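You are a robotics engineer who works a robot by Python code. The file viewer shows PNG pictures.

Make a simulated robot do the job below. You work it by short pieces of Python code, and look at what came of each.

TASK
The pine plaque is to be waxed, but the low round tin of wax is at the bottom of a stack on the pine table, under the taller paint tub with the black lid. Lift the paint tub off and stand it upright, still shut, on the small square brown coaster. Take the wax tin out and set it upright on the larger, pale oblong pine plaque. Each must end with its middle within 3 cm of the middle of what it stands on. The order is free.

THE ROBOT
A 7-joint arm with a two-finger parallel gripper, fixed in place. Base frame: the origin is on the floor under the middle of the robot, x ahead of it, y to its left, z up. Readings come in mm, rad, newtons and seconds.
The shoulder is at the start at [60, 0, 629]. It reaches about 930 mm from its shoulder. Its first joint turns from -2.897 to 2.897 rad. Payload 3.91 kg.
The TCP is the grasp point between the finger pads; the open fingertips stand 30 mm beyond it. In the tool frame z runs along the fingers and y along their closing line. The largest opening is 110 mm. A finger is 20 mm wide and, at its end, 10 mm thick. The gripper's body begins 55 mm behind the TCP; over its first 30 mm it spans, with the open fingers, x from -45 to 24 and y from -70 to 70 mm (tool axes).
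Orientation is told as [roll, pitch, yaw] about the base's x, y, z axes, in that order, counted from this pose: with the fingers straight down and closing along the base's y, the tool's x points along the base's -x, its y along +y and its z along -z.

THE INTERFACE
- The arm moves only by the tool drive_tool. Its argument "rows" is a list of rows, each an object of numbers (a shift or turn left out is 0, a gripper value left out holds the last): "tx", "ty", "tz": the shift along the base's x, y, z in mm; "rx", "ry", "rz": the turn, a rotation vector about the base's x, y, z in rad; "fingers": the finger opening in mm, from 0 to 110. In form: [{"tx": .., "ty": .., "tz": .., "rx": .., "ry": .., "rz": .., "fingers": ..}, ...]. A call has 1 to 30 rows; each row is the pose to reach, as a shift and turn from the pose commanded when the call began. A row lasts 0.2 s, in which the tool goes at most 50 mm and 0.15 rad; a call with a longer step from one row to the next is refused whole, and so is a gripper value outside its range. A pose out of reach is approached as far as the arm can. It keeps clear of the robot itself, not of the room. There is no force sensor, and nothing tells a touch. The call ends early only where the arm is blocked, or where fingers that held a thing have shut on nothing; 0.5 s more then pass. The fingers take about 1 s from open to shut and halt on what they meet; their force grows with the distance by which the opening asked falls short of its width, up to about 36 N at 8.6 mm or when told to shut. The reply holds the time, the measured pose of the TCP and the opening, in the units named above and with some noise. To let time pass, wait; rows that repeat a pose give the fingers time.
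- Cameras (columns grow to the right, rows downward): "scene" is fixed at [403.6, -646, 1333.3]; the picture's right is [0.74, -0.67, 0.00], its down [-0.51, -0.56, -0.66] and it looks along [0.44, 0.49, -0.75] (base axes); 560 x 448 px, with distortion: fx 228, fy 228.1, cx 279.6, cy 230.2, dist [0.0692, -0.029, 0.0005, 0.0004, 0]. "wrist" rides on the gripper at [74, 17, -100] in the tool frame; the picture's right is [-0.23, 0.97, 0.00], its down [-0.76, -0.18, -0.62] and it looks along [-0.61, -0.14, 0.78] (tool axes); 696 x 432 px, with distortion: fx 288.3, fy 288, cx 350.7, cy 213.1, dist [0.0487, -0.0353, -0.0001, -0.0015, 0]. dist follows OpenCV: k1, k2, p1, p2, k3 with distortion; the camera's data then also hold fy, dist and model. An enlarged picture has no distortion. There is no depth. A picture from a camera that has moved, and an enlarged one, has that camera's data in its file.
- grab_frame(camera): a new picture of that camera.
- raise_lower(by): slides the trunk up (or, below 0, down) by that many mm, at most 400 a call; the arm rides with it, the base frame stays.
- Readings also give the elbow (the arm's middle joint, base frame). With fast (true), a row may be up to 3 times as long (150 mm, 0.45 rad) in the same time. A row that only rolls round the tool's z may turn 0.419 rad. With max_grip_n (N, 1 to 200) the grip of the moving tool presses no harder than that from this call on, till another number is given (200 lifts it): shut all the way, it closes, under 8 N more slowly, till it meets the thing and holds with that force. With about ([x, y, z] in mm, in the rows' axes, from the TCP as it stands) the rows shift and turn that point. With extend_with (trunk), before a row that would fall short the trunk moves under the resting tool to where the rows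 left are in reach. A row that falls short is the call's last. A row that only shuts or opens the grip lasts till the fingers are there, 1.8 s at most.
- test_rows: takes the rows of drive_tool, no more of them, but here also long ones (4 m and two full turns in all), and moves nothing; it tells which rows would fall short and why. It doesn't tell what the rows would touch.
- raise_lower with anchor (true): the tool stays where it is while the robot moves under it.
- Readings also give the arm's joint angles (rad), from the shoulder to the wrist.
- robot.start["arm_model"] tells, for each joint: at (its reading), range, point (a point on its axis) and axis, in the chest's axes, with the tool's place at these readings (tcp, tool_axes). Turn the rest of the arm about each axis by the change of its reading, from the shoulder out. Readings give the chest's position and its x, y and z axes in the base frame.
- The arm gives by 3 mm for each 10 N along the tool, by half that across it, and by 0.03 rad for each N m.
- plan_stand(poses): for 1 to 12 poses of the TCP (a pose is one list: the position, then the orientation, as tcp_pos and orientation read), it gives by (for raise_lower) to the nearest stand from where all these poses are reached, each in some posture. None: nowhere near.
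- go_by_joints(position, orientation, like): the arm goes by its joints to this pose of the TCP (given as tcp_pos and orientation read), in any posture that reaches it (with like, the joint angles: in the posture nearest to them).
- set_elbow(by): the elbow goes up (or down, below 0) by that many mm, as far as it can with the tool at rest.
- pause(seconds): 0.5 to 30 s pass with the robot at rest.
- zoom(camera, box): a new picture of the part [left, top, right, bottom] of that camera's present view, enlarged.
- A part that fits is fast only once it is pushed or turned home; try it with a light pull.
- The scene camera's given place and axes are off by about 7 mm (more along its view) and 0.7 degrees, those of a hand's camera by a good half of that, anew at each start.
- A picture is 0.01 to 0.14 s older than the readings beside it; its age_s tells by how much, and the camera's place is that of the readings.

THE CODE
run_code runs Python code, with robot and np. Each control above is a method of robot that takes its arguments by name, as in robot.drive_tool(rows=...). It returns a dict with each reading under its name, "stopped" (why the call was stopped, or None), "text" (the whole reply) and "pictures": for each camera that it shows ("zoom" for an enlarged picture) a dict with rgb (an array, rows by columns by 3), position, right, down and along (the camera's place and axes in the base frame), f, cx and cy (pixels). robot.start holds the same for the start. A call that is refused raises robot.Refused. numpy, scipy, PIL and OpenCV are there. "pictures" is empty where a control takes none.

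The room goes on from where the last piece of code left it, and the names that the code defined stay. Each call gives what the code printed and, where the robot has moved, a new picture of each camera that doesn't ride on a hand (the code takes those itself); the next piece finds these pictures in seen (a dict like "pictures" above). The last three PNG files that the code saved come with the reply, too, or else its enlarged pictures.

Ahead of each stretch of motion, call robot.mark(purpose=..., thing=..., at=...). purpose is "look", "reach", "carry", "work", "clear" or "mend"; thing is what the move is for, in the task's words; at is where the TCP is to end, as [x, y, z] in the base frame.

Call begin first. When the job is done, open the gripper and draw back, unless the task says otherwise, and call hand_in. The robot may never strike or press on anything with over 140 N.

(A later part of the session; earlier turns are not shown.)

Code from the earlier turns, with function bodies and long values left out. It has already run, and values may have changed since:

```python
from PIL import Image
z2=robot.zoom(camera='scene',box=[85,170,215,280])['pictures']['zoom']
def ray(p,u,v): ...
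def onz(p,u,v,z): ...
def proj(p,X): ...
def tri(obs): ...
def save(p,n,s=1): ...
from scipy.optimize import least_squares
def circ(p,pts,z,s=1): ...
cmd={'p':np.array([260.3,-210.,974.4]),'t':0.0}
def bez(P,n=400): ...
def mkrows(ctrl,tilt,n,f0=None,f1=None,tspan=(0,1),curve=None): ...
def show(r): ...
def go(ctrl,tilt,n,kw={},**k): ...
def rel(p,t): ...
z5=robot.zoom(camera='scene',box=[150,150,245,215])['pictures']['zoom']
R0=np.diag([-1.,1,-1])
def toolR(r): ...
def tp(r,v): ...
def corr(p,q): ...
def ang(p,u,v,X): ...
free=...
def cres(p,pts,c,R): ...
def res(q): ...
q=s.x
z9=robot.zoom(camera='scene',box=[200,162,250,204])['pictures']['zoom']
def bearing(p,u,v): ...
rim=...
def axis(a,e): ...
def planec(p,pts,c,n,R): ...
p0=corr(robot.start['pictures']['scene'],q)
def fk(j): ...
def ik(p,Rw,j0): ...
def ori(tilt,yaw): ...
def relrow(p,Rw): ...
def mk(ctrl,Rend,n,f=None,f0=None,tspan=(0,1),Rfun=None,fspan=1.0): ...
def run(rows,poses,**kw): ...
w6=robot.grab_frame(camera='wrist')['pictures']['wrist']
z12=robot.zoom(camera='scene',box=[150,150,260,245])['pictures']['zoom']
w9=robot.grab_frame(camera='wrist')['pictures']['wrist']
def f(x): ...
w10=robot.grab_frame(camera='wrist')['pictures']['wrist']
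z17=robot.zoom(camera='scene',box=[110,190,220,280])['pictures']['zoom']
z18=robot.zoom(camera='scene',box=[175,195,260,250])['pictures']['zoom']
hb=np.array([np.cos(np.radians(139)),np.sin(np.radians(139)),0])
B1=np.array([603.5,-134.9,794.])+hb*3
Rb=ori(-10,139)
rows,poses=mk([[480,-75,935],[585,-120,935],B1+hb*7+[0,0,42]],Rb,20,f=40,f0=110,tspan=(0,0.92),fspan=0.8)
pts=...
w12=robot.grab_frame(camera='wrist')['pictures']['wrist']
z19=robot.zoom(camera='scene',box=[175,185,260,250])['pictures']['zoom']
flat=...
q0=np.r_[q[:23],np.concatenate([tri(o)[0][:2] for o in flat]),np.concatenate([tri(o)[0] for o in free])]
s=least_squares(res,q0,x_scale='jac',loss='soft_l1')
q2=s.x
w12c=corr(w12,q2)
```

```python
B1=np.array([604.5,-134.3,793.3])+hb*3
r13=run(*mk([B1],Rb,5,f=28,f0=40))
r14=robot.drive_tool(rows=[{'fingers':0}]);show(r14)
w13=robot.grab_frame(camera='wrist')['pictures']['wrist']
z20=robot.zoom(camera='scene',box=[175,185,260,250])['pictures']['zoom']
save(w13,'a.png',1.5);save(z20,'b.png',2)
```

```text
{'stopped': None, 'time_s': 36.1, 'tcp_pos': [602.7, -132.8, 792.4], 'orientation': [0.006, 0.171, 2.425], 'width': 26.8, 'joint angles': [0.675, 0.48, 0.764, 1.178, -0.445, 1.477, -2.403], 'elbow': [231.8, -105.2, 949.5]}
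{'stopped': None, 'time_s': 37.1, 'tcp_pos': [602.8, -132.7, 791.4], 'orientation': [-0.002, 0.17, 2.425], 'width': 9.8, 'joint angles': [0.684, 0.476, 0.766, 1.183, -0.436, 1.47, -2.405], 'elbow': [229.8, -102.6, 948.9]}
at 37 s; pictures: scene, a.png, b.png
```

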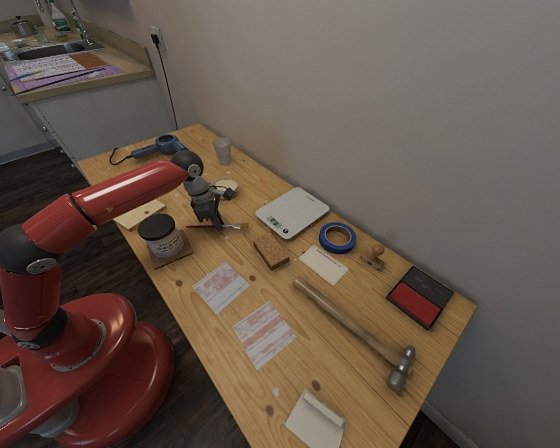

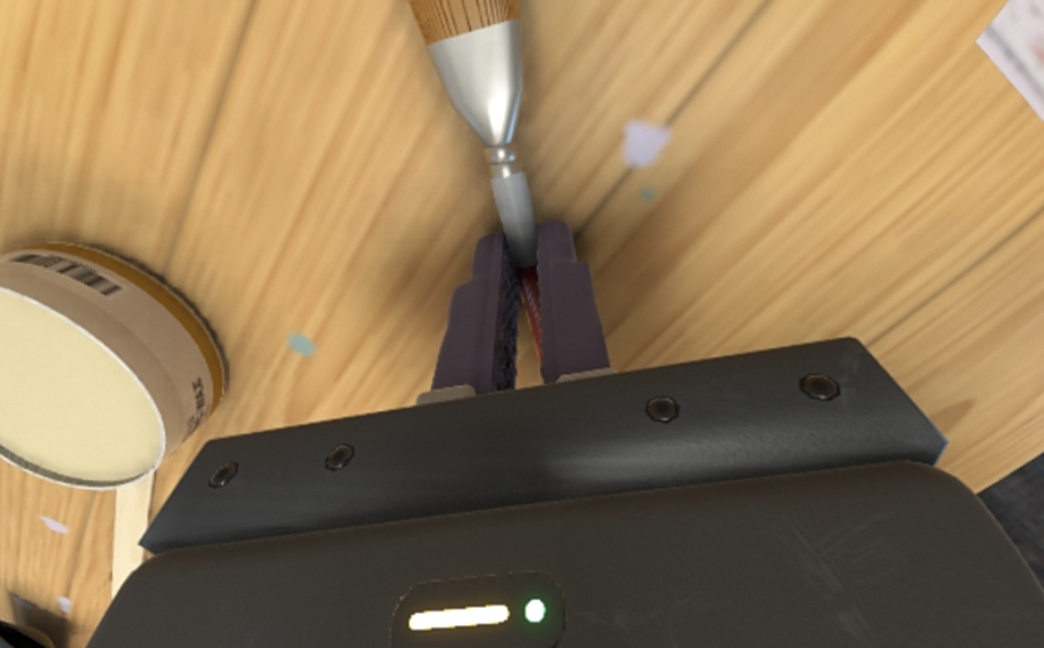

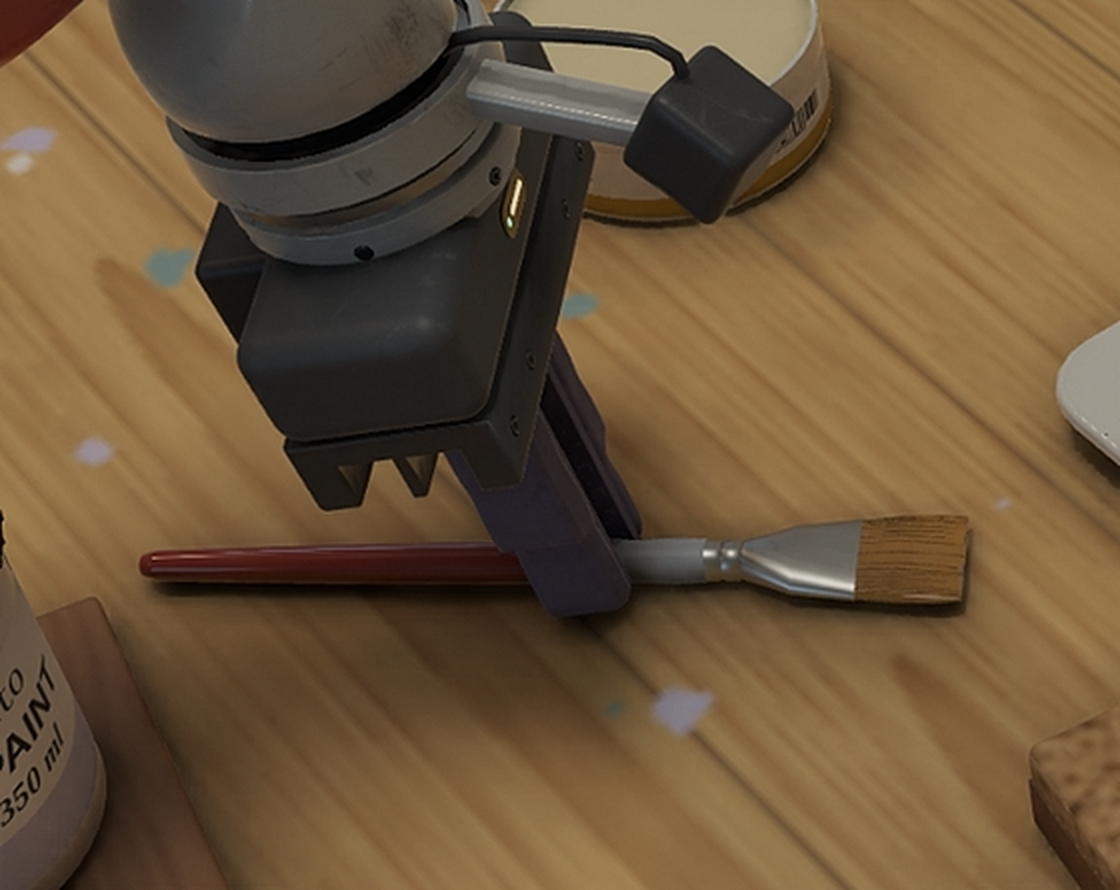

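```python
B2=np.array([651.,-105,793.3])
robot.mark(purpose='mend',thing='brush',at=B2.tolist())
r15=run(*mk([cmd['p']+[0,0,19],B2+[0,0,19],B2],ori(-10,97.5),13,f=0,tspan=(0.1,0.9)))
w14=robot.grab_frame(camera='wrist')['pictures']['wrist']
z21=robot.zoom(camera='scene',box=[175,175,270,250])['pictures']['zoom']
save(w14,'a.png',1.5);save(z21,'b.png',2)
```

```text
{'stopped': None, 'time_s': 39.9, 'tcp_pos': [651.4, -102.6, 794.5], 'orientation': [0.005, 0.175, 1.702], 'width': 9.8, 'joint angles': [0.347, 0.677, 0.559, 0.784, -0.522, 1.733, -1.689], 'elbow': [310.7, -70.1, 897.8]}
at 40 s; pictures: scene, a.png, b.png
```

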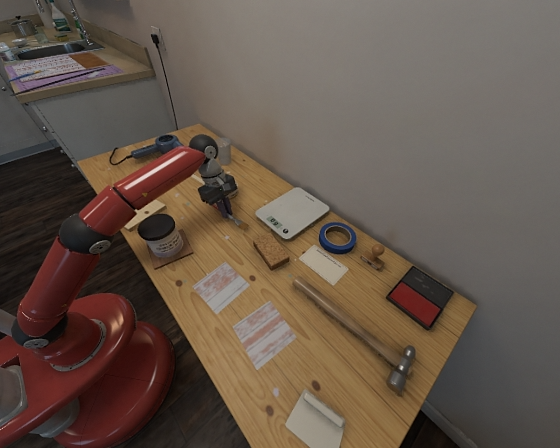

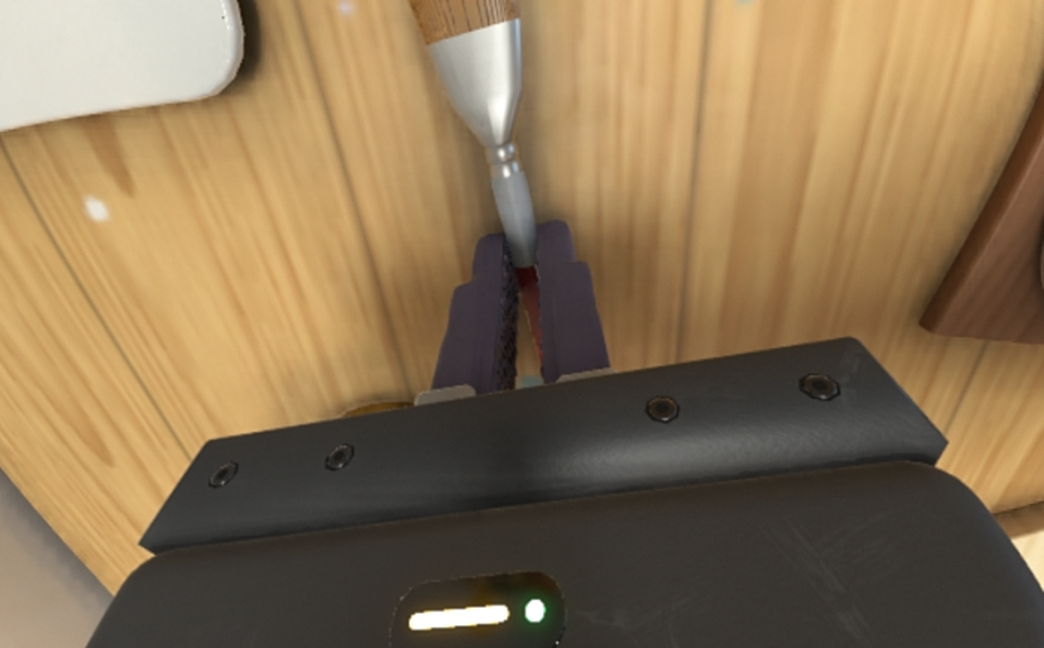

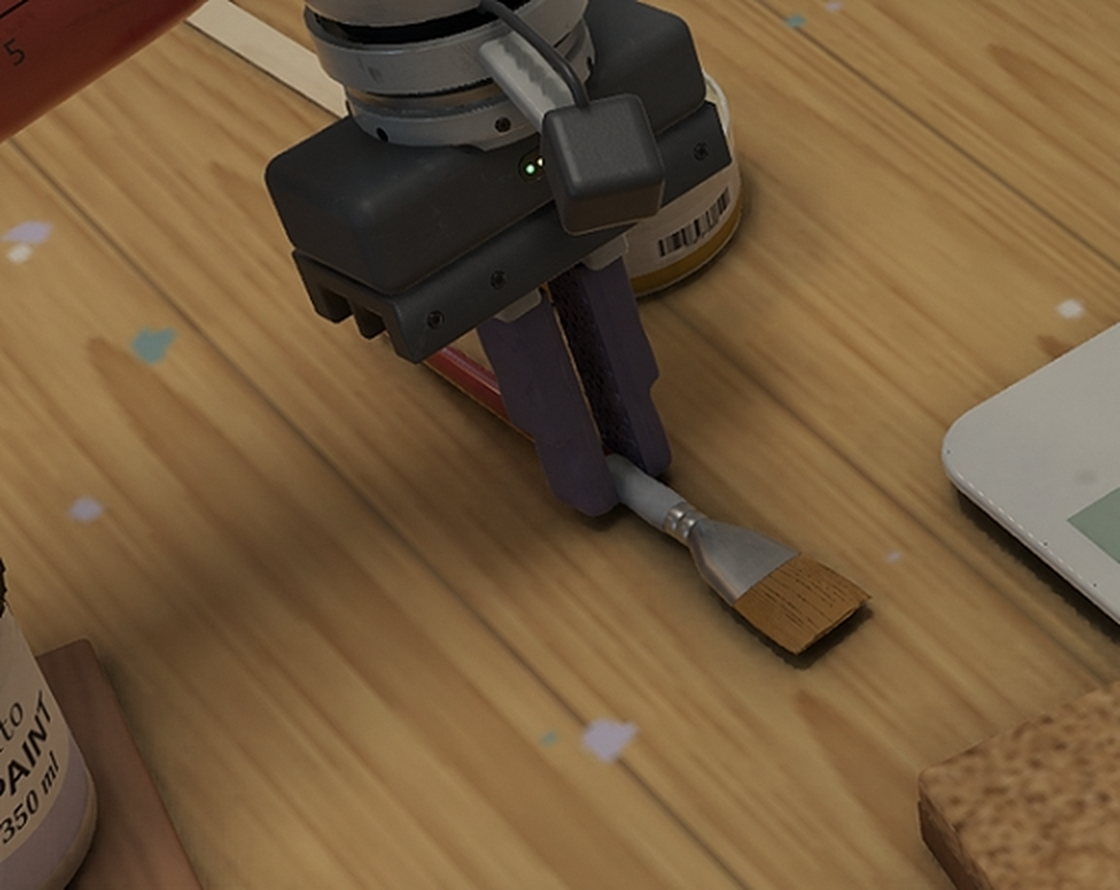

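```python
print('stick',[onz(corr(z5,q2),u/2,v/2,762).round() for u,v in [(706,517),(735,498),(431,343),(469,321)]])
def armclear(j):
    P=fk(j)[2];S=np.array([P[3]+(P[5]-P[3])*u for u in np.linspace(0,1,30)]+[P[1]+(P[3]-P[1])*u for u in np.linspace(0,1,30)])
    dr=np.maximum(0,np.linalg.norm(S[:,:2]-[444,-106],axis=1)-46);dz=np.maximum(0,S[:,2]-866)
    return round(np.hypot(dr,dz).min())
T0=np.array([716.,0,794.8]);Rtin=ori(28,0);pre=T0+[-22,0,52]
rows,poses=mk([cmd['p']+[-3,6,60],[645,-55,875],[670,0,885],pre],Rtin,24,f=110,tspan=(0.1,0.97))
for i,rw in enumerate(rows): rw['fingers']=float(np.interp(i,[0,6,16,23],[28,28,110,110]))
print(robot.test_rows(rows=rows+[relrow(T0,Rtin),relrow(T0+[-10,0,40],Rtin),relrow([421,150,840],Rtin),relrow([421,150,809],Rtin)])['text'])
j=np.array(r15['joint angles']);print('now',armclear(j))
for X,Rw in poses:
    j,e=ik(X,Rw,j);print(X.round(),round(e,1),armclear(j),j.round(2))
```

```text
stick [array([688.,  63., 762.]), array([701.,  66., 762.]), array([667., 212., 762.]), array([684., 215., 762.])]
every row is in reach
now 62
[ 651. -105.  794.] 0.0 60 [ 0.35  0.68  0.56  0.79 -0.52  1.73 -1.69]
[ 651. -105.  796.] 0.0 60 [ 0.35  0.68  0.56  0.78 -0.52  1.73 -1.69]
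[ 651. -104.  800.] 0.0 61 [ 0.34  0.68  0.56  0.76 -0.52  1.75 -1.69]
[ 650. -103.  805.] 0.0 61 [ 0.34  0.69  0.56  0.74 -0.52  1.76 -1.68]
[ 650. -102.  811.] 0.0 62 [ 0.33  0.69  0.55  0.71 -0.51  1.78 -1.64]
[650. -99. 818.] 0.0 63 [ 0.33  0.69  0.55  0.68 -0.49  1.79 -1.59]
[650. -96. 826.] 0.0 64 [ 0.32  0.69  0.55  0.65 -0.47  1.8  -1.52]
[649. -91. 834.] 0.0 67 [ 0.31  0.69  0.55  0.63 -0.45  1.81 -1.44]
[650. -85. 842.] 0.0 70 [ 0.31  0.68  0.54  0.61 -0.42  1.81 -1.33]
[650. -78. 849.] 0.0 75 [ 0.31  0.67  0.54  0.61 -0.39  1.8  -1.21]
[651. -69. 856.] 0.0 82 [ 0.31  0.66  0.54  0.62 -0.36  1.77 -1.08]
[653. -60. 862.] 0.0 90 [ 0.31  0.63  0.53  0.64 -0.33  1.73 -0.94]
[656. -50. 866.] 0.0 98 [ 0.3   0.61  0.53  0.68 -0.3   1.68 -0.8 ]
[660. -40. 869.] 0.0 106 [ 0.3   0.58  0.52  0.72 -0.27  1.62 -0.66]
[664. -30. 870.] 0.0 113 [ 0.29  0.56  0.5   0.77 -0.25  1.56 -0.53]
[668. -21. 870.] 0.0 118 [ 0.28  0.54  0.49  0.81 -0.24  1.5  -0.4 ]
[674. -13. 868.] 0.0 122 [ 0.27  0.52  0.47  0.85 -0.23  1.44 -0.27]
[679.  -8. 865.] 0.0 125 [ 0.26  0.5   0.45  0.89 -0.23  1.38 -0.17]
[683.  -4. 860.] 0.0 126 [ 0.25  0.49  0.44  0.92 -0.23  1.33 -0.07]
[687.  -2. 856.] 0.0 127 [ 0.24  0.49  0.42  0.95 -0.23  1.28  0.  ]
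[690.  -0. 852.] 0.0 127 [ 0.23  0.48  0.41  0.97 -0.23  1.25  0.06]
[692.  -0. 849.] 0.0 126 [ 0.22  0.48  0.4   0.99 -0.23  1.22  0.1 ]
[694.  -0. 847.] 0.0 126 [ 0.22  0.48  0.4   1.   -0.24  1.21  0.12]
[694.   0. 847.] 0.0 125 [ 0.22  0.48  0.4   1.   -0.24  1.21  0.12]
at 40 s; pictures: scene
```

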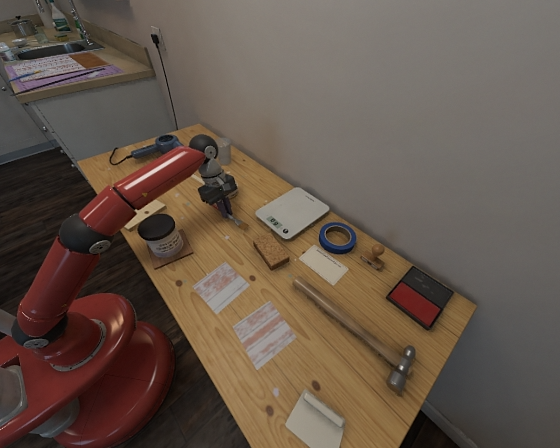

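```python
z22=robot.zoom(camera='scene',box=[110,190,220,280])['pictures']['zoom']
Image.fromarray((z22['rgb']//2+z17['rgb']//2)).resize((1120,890)).save('a.png')
def plan_tin():
    rows,poses=mk([cmd['p']+[-10,8,42],[605,-60,865],[660,0,885],pre],Rtin,22,f=110,tspan=(0.05,0.97))
    for i,rw in enumerate(rows): rw['fingers']=float(np.interp(i,[0,4,15,21],[36,36,110,110]))
    return rows,poses
rows,poses=plan_tin()
j=np.array(r15['joint angles'])
for (X,Rw),rw in zip(poses,rows):
    j,e=ik(X,Rw,j);h=rw['fingers']/2
    Q=X+np.array([[a,b,30] for a in(-10,10) for b in(-h-10,-h,h,h+10)])@(Rw.as_matrix()@R0).T
    print(X.round(),round(e,1),armclear(j),'tips z',Q[:,2].min().round())
```

```text
[ 651. -105.  794.] 0.0 60 tips z 763.0
[ 650. -104.  797.] 0.0 61 tips z 765.0
[ 649. -103.  801.] 0.0 63 tips z 769.0
[ 647. -101.  806.] 0.0 67 tips z 774.0
[645. -98. 813.] 0.0 71 tips z 781.0
[642. -94. 820.] 0.0 78 tips z 787.0
[639. -89. 828.] 0.0 85 tips z 795.0
[636. -82. 836.] 0.0 94 tips z 802.0
[634. -73. 844.] 0.0 102 tips z 809.0
[634. -63. 851.] 0.0 111 tips z 814.0
[637. -52. 858.] 0.0 118 tips z 820.0
[641. -41. 862.] 0.0 123 tips z 823.0
[647. -31. 865.] 0.0 127 tips z 826.0
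[654. -22. 866.] 0.0 130 tips z 828.0
[662. -14. 865.] 0.0 131 tips z 828.0
[670.  -8. 863.] 0.0 131 tips z 827.0
[678.  -4. 860.] 0.0 131 tips z 825.0
[684.  -2. 856.] 0.0 130 tips z 823.0
[688.  -1. 852.] 0.0 128 tips z 820.0
[692.  -0. 849.] 0.0 127 tips z 818.0
[693.  -0. 847.] 0.0 126 tips z 816.0
[694.   0. 847.] 0.0 126 tips z 816.0
at 40 s; pictures: a.png
```

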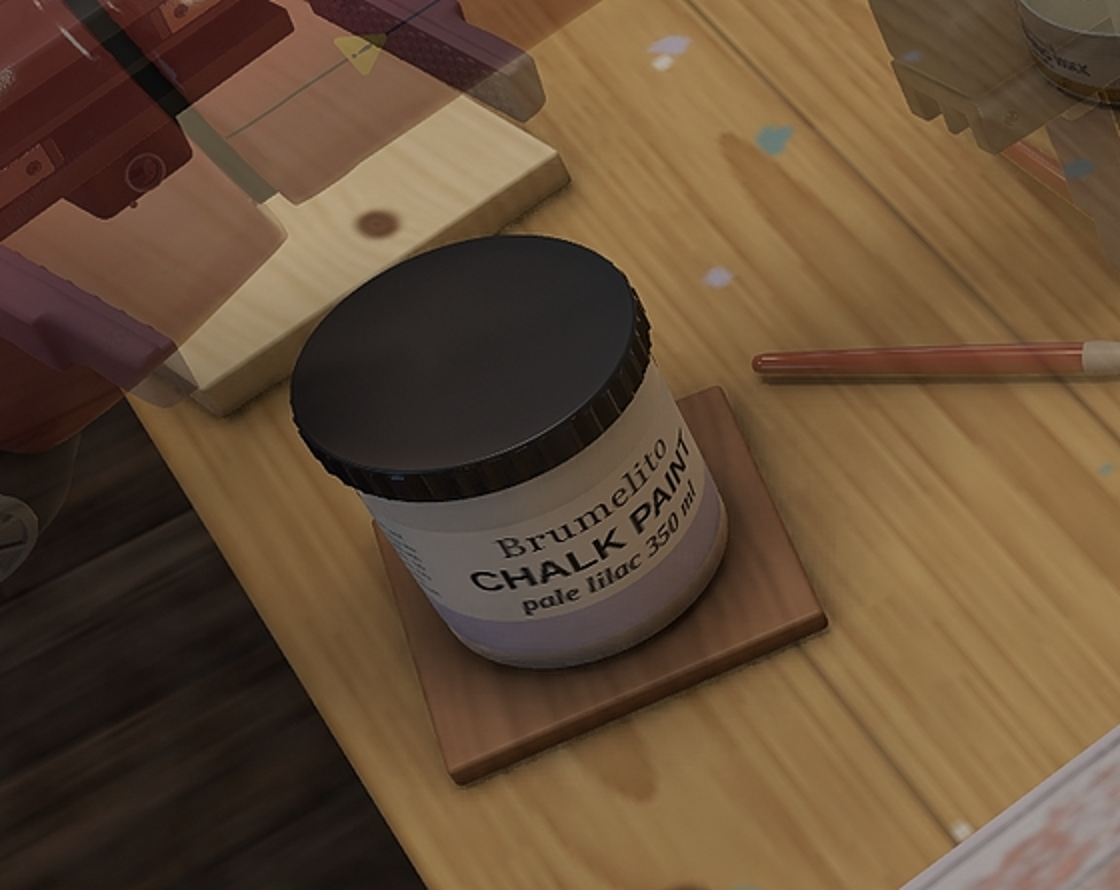

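```python
robot.mark(purpose='clear',thing='brush',at=(cmd['p']+[0,0,-1.5]).tolist())
r16=robot.drive_tool(rows=[{'tz':-1.5,'fingers':0},{'tz':-1.5,'fingers':36}]);show(r16);cmd['p']=cmd['p']+[0,0,-1.5]
if not r16['stopped']:
    robot.mark(purpose='reach',thing='wax tin',at=T0.tolist())
    r17=run(*plan_tin())
w15=robot.grab_frame(camera='wrist')['pictures']['wrist']
z23=robot.zoom(camera='scene',box=[170,150,275,240])['pictures']['zoom']
save(w15,'a.png',2);save(z23,'b.png',2)
```

```text
{'stopped': None, 'time_s': 40.6, 'tcp_pos': [652.4, -103.3, 791.3], 'orientation': [0.005, 0.177, 1.704], 'width': 36.0, 'joint angles': [0.349, 0.675, 0.559, 0.792, -0.52, 1.726, -1.688], 'elbow': [311.9, -68.3, 901.0]}
{'stopped': None, 'time_s': 45.2, 'tcp_pos': [693.3, 3.0, 846.9], 'orientation': [0.003, -0.486, 0.001], 'width': 110.2, 'joint angles': [0.223, 0.469, 0.394, 0.998, -0.225, 1.218, 0.113], 'elbow': [257.7, -29.9, 946.7]}
at 45 s; pictures: scene, a.png, b.png
```

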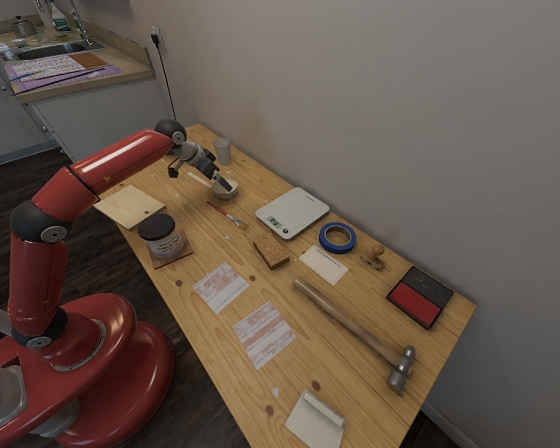

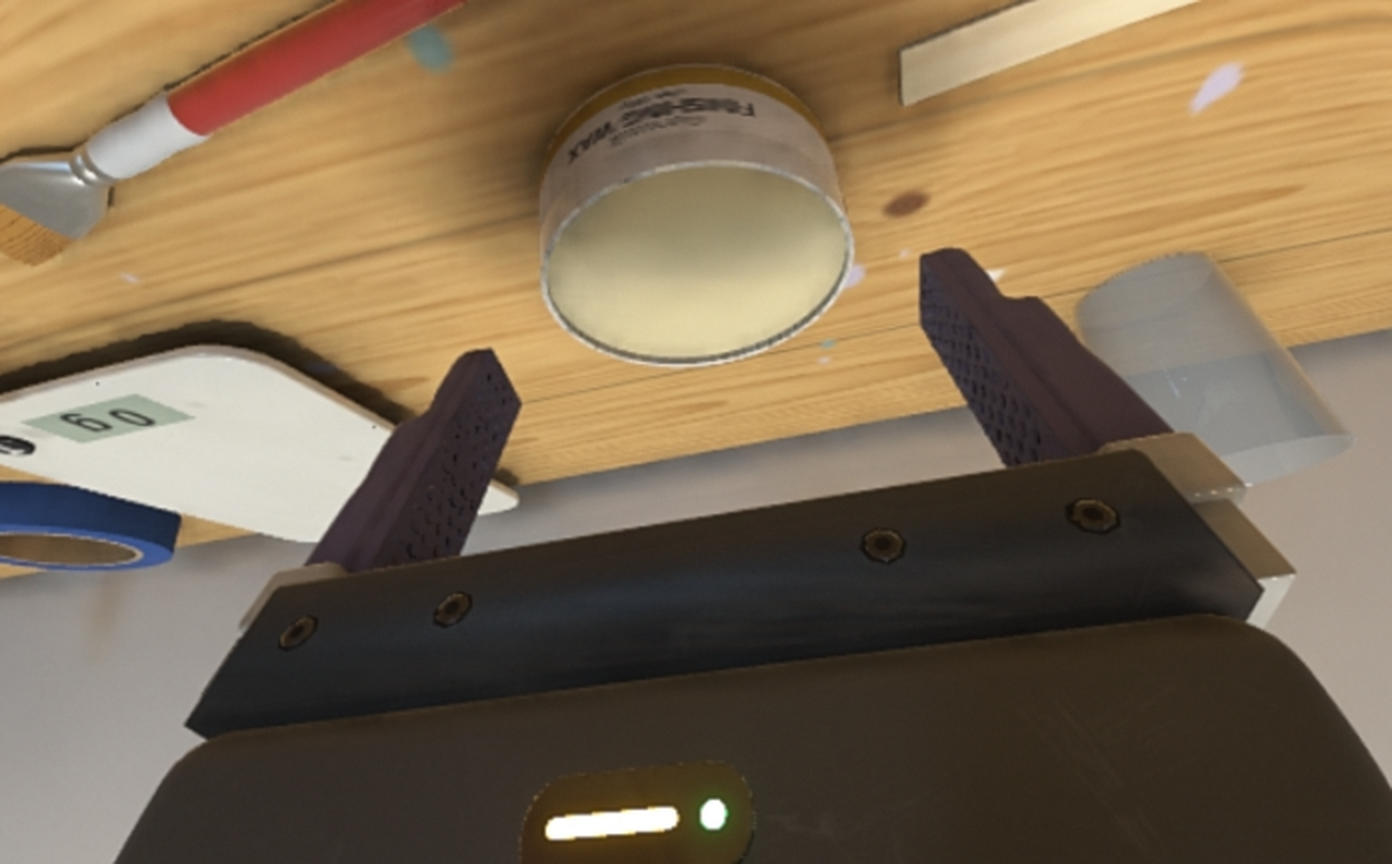

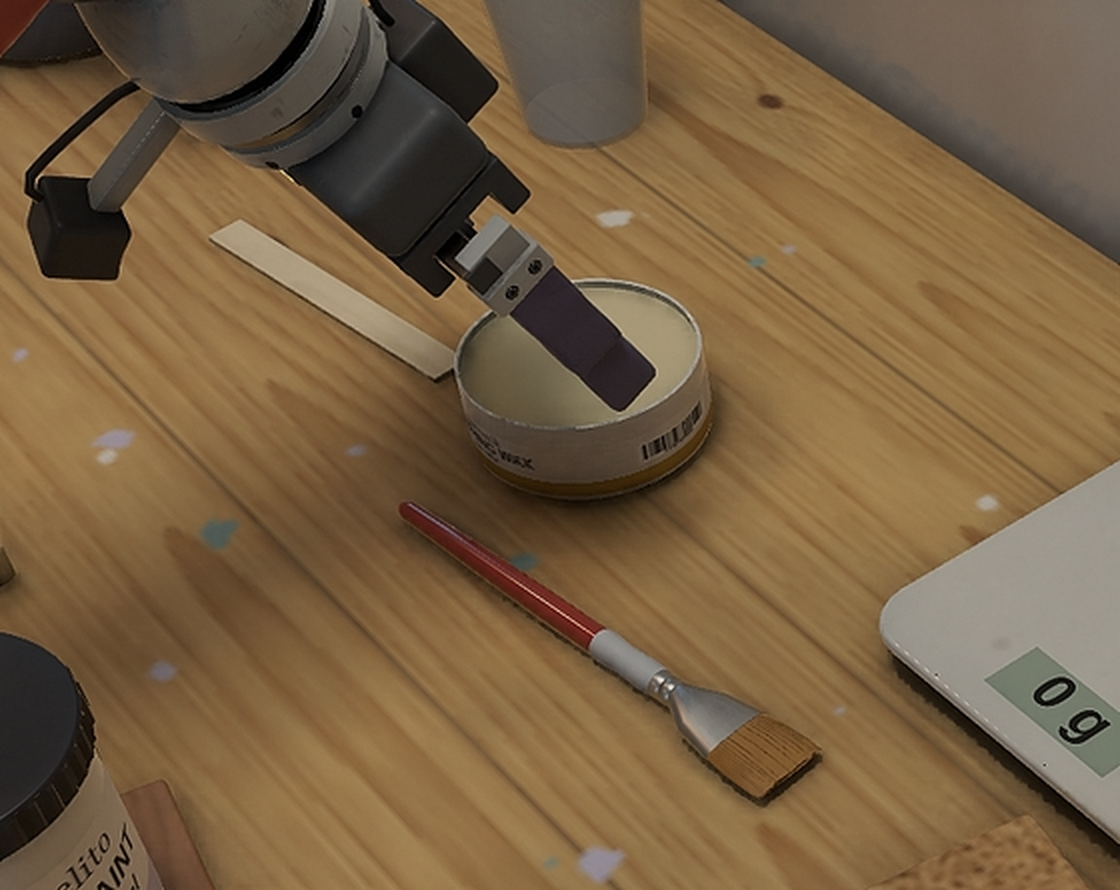

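```python
c,e=circ(corr(w15,q2),[(544,275),(570,218),(640,175),(720,161),(800,178),(848,230),(835,295),(770,345),(690,363),(610,352),(560,320)],796.8,2);print(c,e)
print('brush',[onz(corr(z23,q),u/2,v/2,766).round(1) for u,v in [(401,506),(597,640)]])
assert np.hypot(c[0]-720,c[1])<4
T0=np.array([(c[0]+720)/2-4,c[1]/2-2.3,795.2])
r18=run(*mk([T0],Rtin,6,f=110))
if not r18['stopped']:
    r19=robot.drive_tool(rows=[{'fingers':0}]);show(r19)
w16=robot.grab_frame(camera='wrist')['pictures']['wrist']
z24=robot.zoom(camera='scene',box=[185,155,260,215])['pictures']['zoom']
save(w16,'a.png',2);save(z24,'b.png',2)
```

```text
[719.9   1.6  45. ] 0.4
brush [array([637.3,   3.1, 766. ]), array([ 651.5, -105.2,  766. ])]
{'stopped': None, 'time_s': 46.8, 'tcp_pos': [716.4, -0.2, 795.1], 'orientation': [0.003, -0.486, 0.002], 'width': 110.2, 'joint angles': [0.222, 0.515, 0.379, 1.077, -0.236, 1.094, 0.122], 'elbow': [274.6, -30.8, 936.2]}
{'stopped': None, 'time_s': 47.9, 'tcp_pos': [716.7, 0.3, 795.5], 'orientation': [0.002, -0.483, 0.004], 'width': 91.2, 'joint angles': [0.218, 0.517, 0.379, 1.072, -0.237, 1.098, 0.122], 'elbow': [272.4, -33.7, 936.1]}
at 48 s; pictures: scene, a.png, b.png
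```

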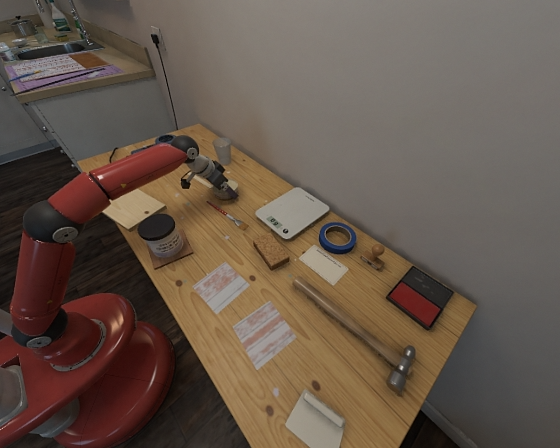

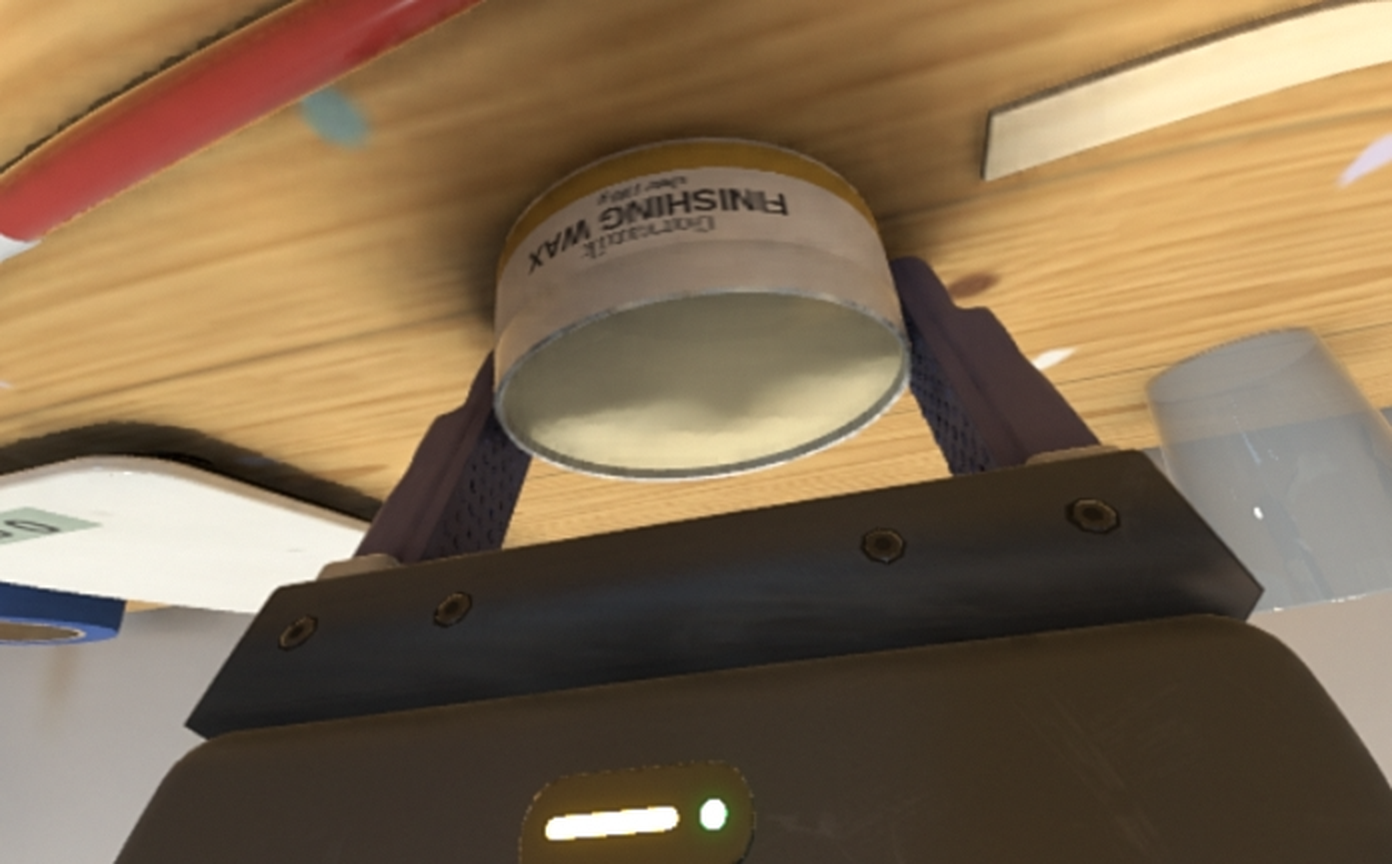

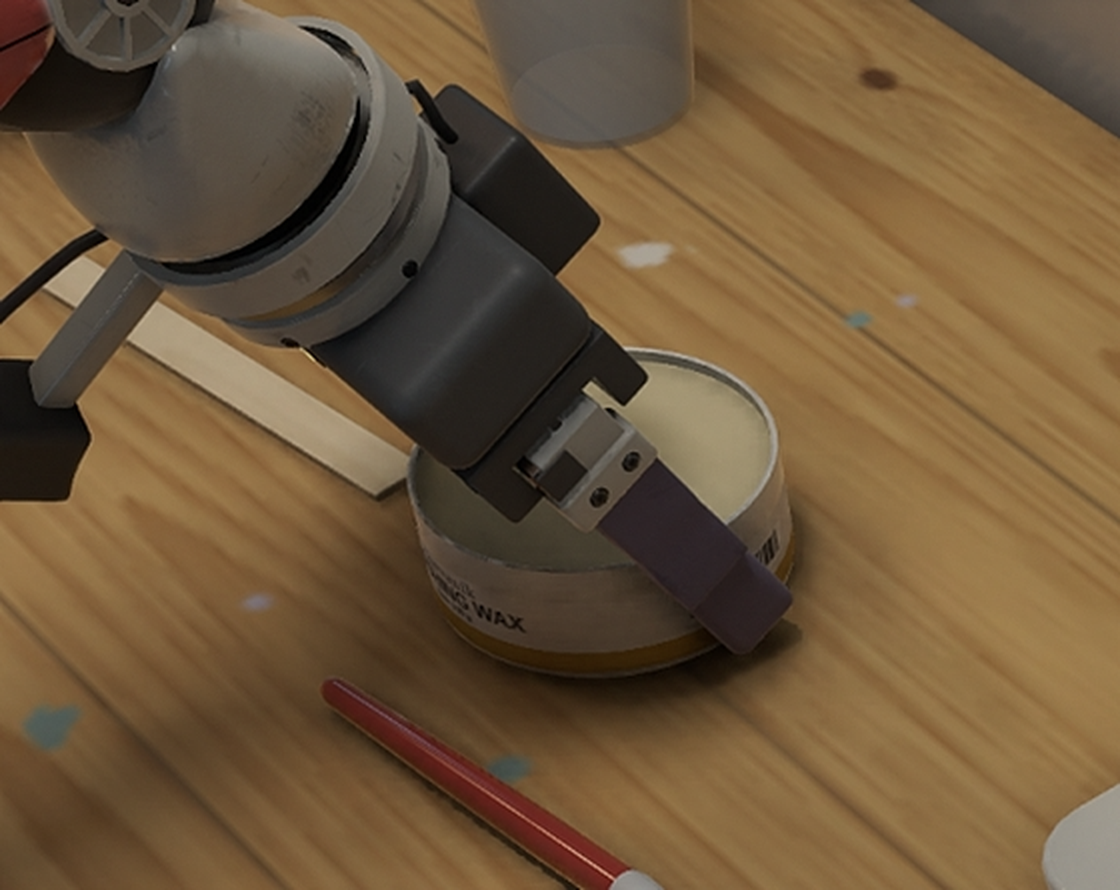

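```python
Pp=np.array([onz(corr(z2,q2),u,v,775.4) for u,v in [(57,144),(201,63),(337,143),(192,240)]]);print(Pp.mean(0))
T1=np.array([Pp.mean(0)[0]-4,Pp.mean(0)[1]-2.5,T0[2]+14.5])
robot.mark(purpose='carry',thing='wax tin',at=T1.round(1).tolist())
r20=run(*mk([cmd['p']+[-3,1,20]],Rtin,4,f=0))
w17=robot.grab_frame(camera='wrist')['pictures']['wrist']
Image.fromarray((w16['rgb']//2+w17['rgb']//2)).resize((1392,864)).save('a.png')
rows,poses=mk([cmd['p']+[-25,12,22],T1+[30,-15,45],T1+[0,0,30],T1+[0,0,8]],Rtin,20,f=0)
print(robot.test_rows(rows=rows)['text'])
j=np.array(r20['joint angles'])
for X,Rw in poses:
    j,e=ik(X,Rw,j);print(X.round(),armclear(j),j.round(2))
```

```text
[424.706 149.821 775.4  ]
{'stopped': None, 'time_s': 49.7, 'tcp_pos': [712.6, -0.1, 814.8], 'orientation': [0.002, -0.483, 0.004], 'width': 91.2, 'joint angles': [0.209, 0.517, 0.377, 1.016, -0.236, 1.154, 0.117], 'elbow': [272.7, -31.1, 935.8]}
every row is in reach
[711.   0. 816.] 107 [ 0.21  0.52  0.37  1.02 -0.24  1.15  0.12]
[706.   3. 819.] 112 [ 0.21  0.5   0.38  1.04 -0.24  1.15  0.13]
[698.   7. 822.] 119 [ 0.21  0.47  0.38  1.08 -0.23  1.14  0.13]
[686.  13. 825.] 127 [ 0.21  0.43  0.38  1.13 -0.23  1.12  0.15]
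[670.  21. 828.] 138 [ 0.21  0.38  0.39  1.19 -0.22  1.11  0.16]
[652.  30. 831.] 149 [ 0.22  0.33  0.39  1.26 -0.21  1.09  0.18]
[632.  40. 834.] 160 [ 0.22  0.27  0.4   1.33 -0.2   1.08  0.19]
[611.  51. 836.] 172 [ 0.21  0.21  0.4   1.4  -0.18  1.06  0.21]
[587.  63. 838.] 184 [ 0.21  0.15  0.41  1.48 -0.17  1.05  0.23]
[564.  75. 840.] 196 [ 0.2   0.09  0.42  1.54 -0.15  1.05  0.25]
[540.  87. 841.] 209 [ 0.19  0.02  0.43  1.6  -0.14  1.04  0.27]
[517.  98. 842.] 221 [ 0.19 -0.03  0.44  1.66 -0.12  1.04  0.29]
[495. 110. 842.] 233 [ 0.17 -0.09  0.45  1.71 -0.11  1.04  0.31]
[475. 120. 841.] 245 [ 0.16 -0.13  0.46  1.76 -0.1   1.04  0.34]
[457. 129. 839.] 255 [ 0.15 -0.18  0.47  1.8  -0.08  1.04  0.36]
[442. 137. 836.] 263 [ 0.14 -0.21  0.48  1.83 -0.08  1.04  0.37]
[430. 143. 832.] 269 [ 0.13 -0.24  0.49  1.86 -0.07  1.03  0.39]
[423. 146. 826.] 271 [ 0.13 -0.26  0.5   1.89 -0.06  1.02  0.4 ]
[421. 147. 820.] 270 [ 0.13 -0.26  0.5   1.91 -0.06  1.01  0.41]
[421. 147. 818.] 269 [ 0.13 -0.26  0.5   1.92 -0.06  1.    0.41]
at 50 s; pictures: scene, a.png
```

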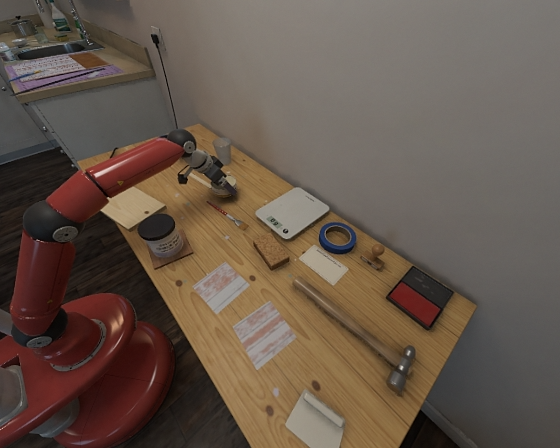

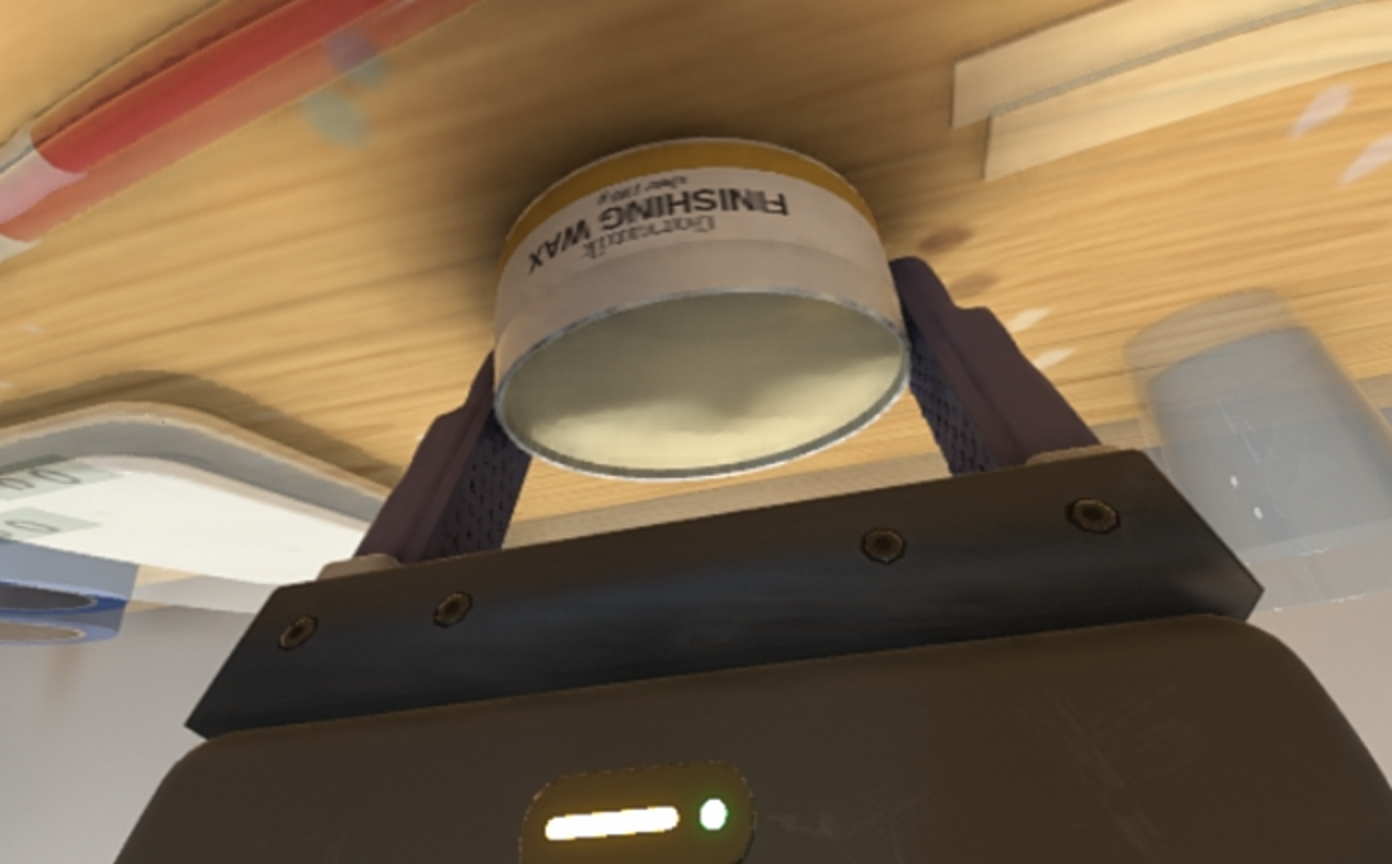

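```python
r21=run(*mk([cmd['p']+[-25,12,22],T1+[25,-12,45],T1+[0,0,38],T1+[0,0,22],T1+[0,0,-0.5]],Rtin,22,f=0))
w18=robot.grab_frame(camera='wrist')['pictures']['wrist']
z25=robot.zoom(camera='scene',box=[75,155,185,245])['pictures']['zoom']
save(w18,'a.png',2);save(z25,'b.png',2)
Image.fromarray((w18['rgb']//2+w17['rgb']//2)).save('c.png')
```

```text
{'stopped': None, 'time_s': 54.5, 'tcp_pos': [420.9, 148.9, 809.6], 'orientation': [0.003, -0.485, 0.001], 'width': 91.2, 'joint angles': [0.157, -0.265, 0.518, 1.932, -0.045, 0.984, 0.391], 'elbow': [-3.7, 30.6, 997.8]}
at 55 s; pictures: scene, a.png, b.png, c.png
```

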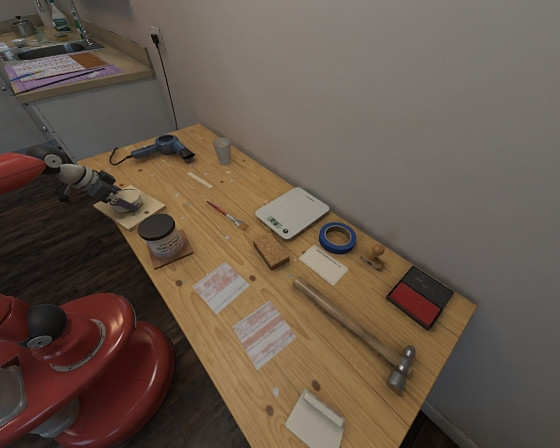

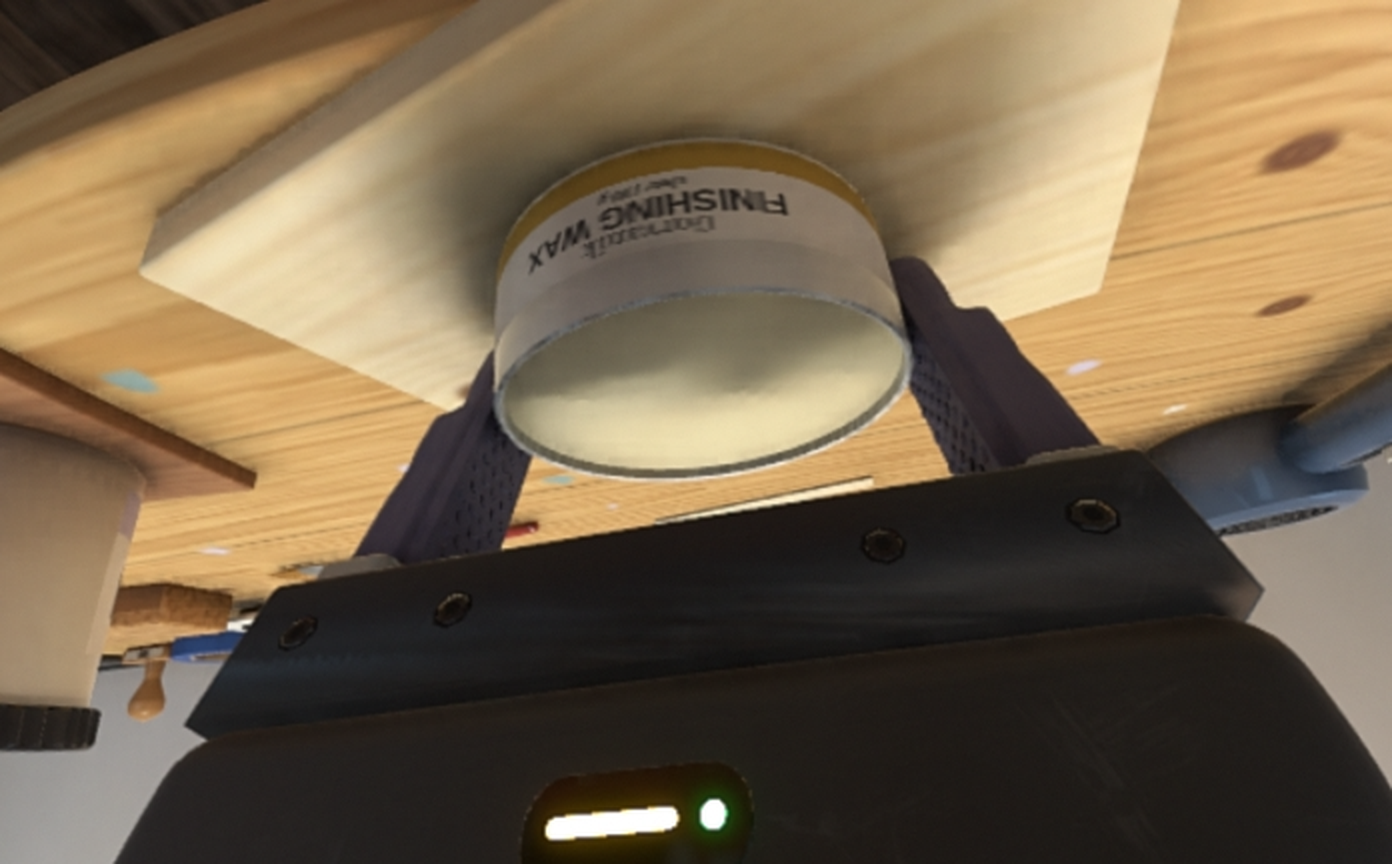

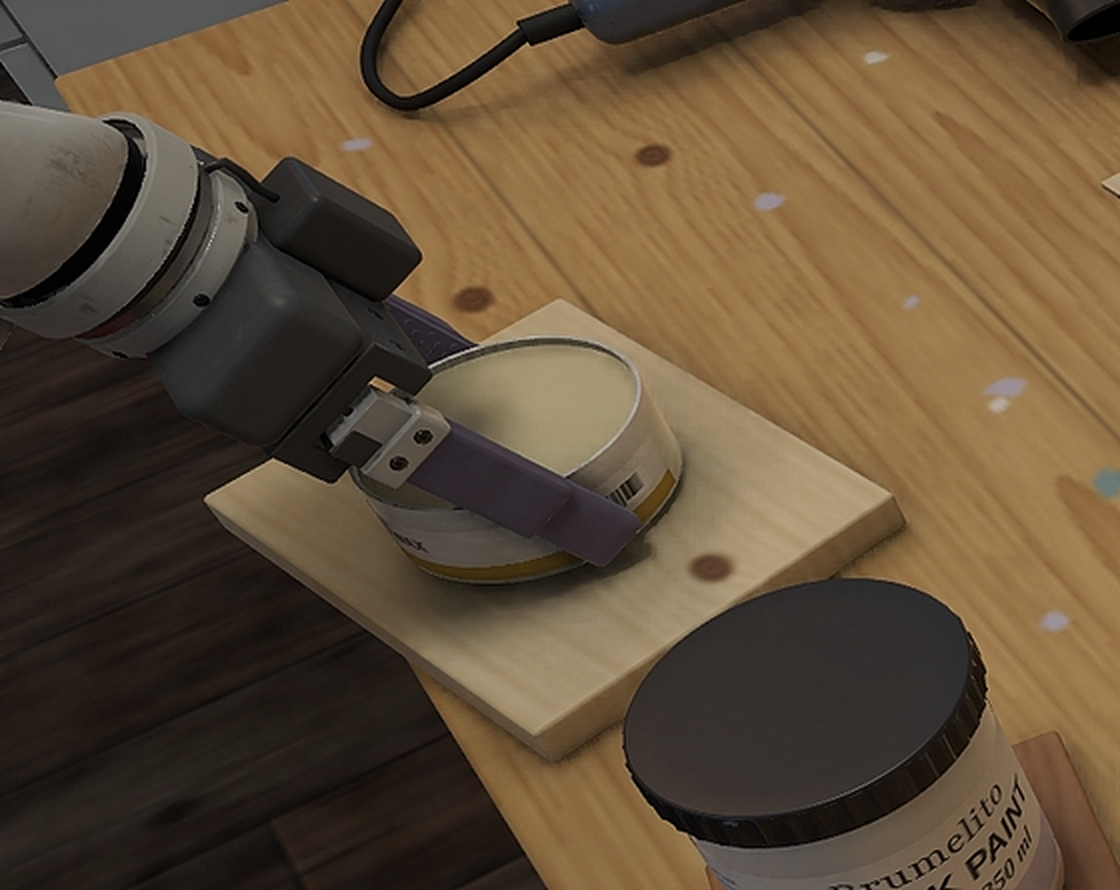

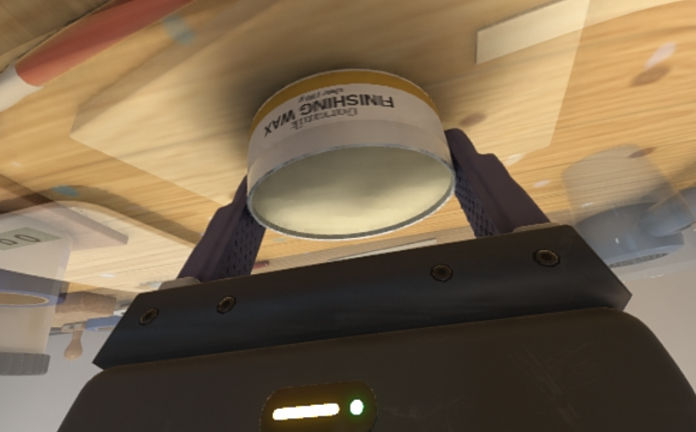

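```python
w18c=corr(w18,q2);z25c=corr(z25,q2)
a=tri([(w18c,70,136),(z25c,536/2,736/2)]);b=tri([(w18c,80,106),(z25c,552/2,762/2)]);print(a,b,tri([(w18c,550,146),(z25c,557/2,299/2)]),tri([(w18c,651,75),(z25c,237,149.5)]))
assert a[0][2]-b[0][2]>11
E=cmd['p']+[-55,0,115]
robot.mark(purpose='clear',thing='wax tin',at=E.round(1).tolist())
show(robot.drive_tool(rows=[{'fingers':110}]))
r22=run(*mk([E],Rtin,7,f=110))
w19=robot.grab_frame(camera='wrist')['pictures']['wrist']
z26=robot.zoom(camera='scene',box=[85,170,215,280])['pictures']['zoom']
sf=robot.grab_frame(camera='scene')['pictures']['scene']
save(w19,'a.png',1.5);save(z26,'b.png',2)
Image.fromarray(sf['rgb']//2+p0['rgb']//2).resize((1400,1120),Image.LANCZOS).save('c.png')
```

```text
(array([380.769,  36.259, 775.622]), [0.3, 0.3]) (array([379.571,  38.776, 760.952]), [0.7, 0.7]) (array([467.689, 262.174, 776.672]), [0.3, 0.3]) (array([444.867, 310.784, 759.825]), [0.1, 0.1])
{'stopped': None, 'time_s': 55.7, 'tcp_pos': [421.6, 149.8, 809.0], 'orientation': [0.002, -0.485, 0.001], 'width': 110.0, 'joint angles': [0.157, -0.264, 0.52, 1.936, -0.047, 0.981, 0.394], 'elbow': [-1.9, 31.3, 999.3]}
{'stopped': None, 'time_s': 57.5, 'tcp_pos': [366.2, 147.5, 924.8], 'orientation': [0.002, -0.487, 0.001], 'width': 110.0, 'joint angles': [0.126, -0.358, 0.459, 1.667, 0.002, 1.335, 0.344], 'elbow': [-39.0, 29.9, 991.3]}
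at 58 s; pictures: scene, a.png, b.png, c.png
```

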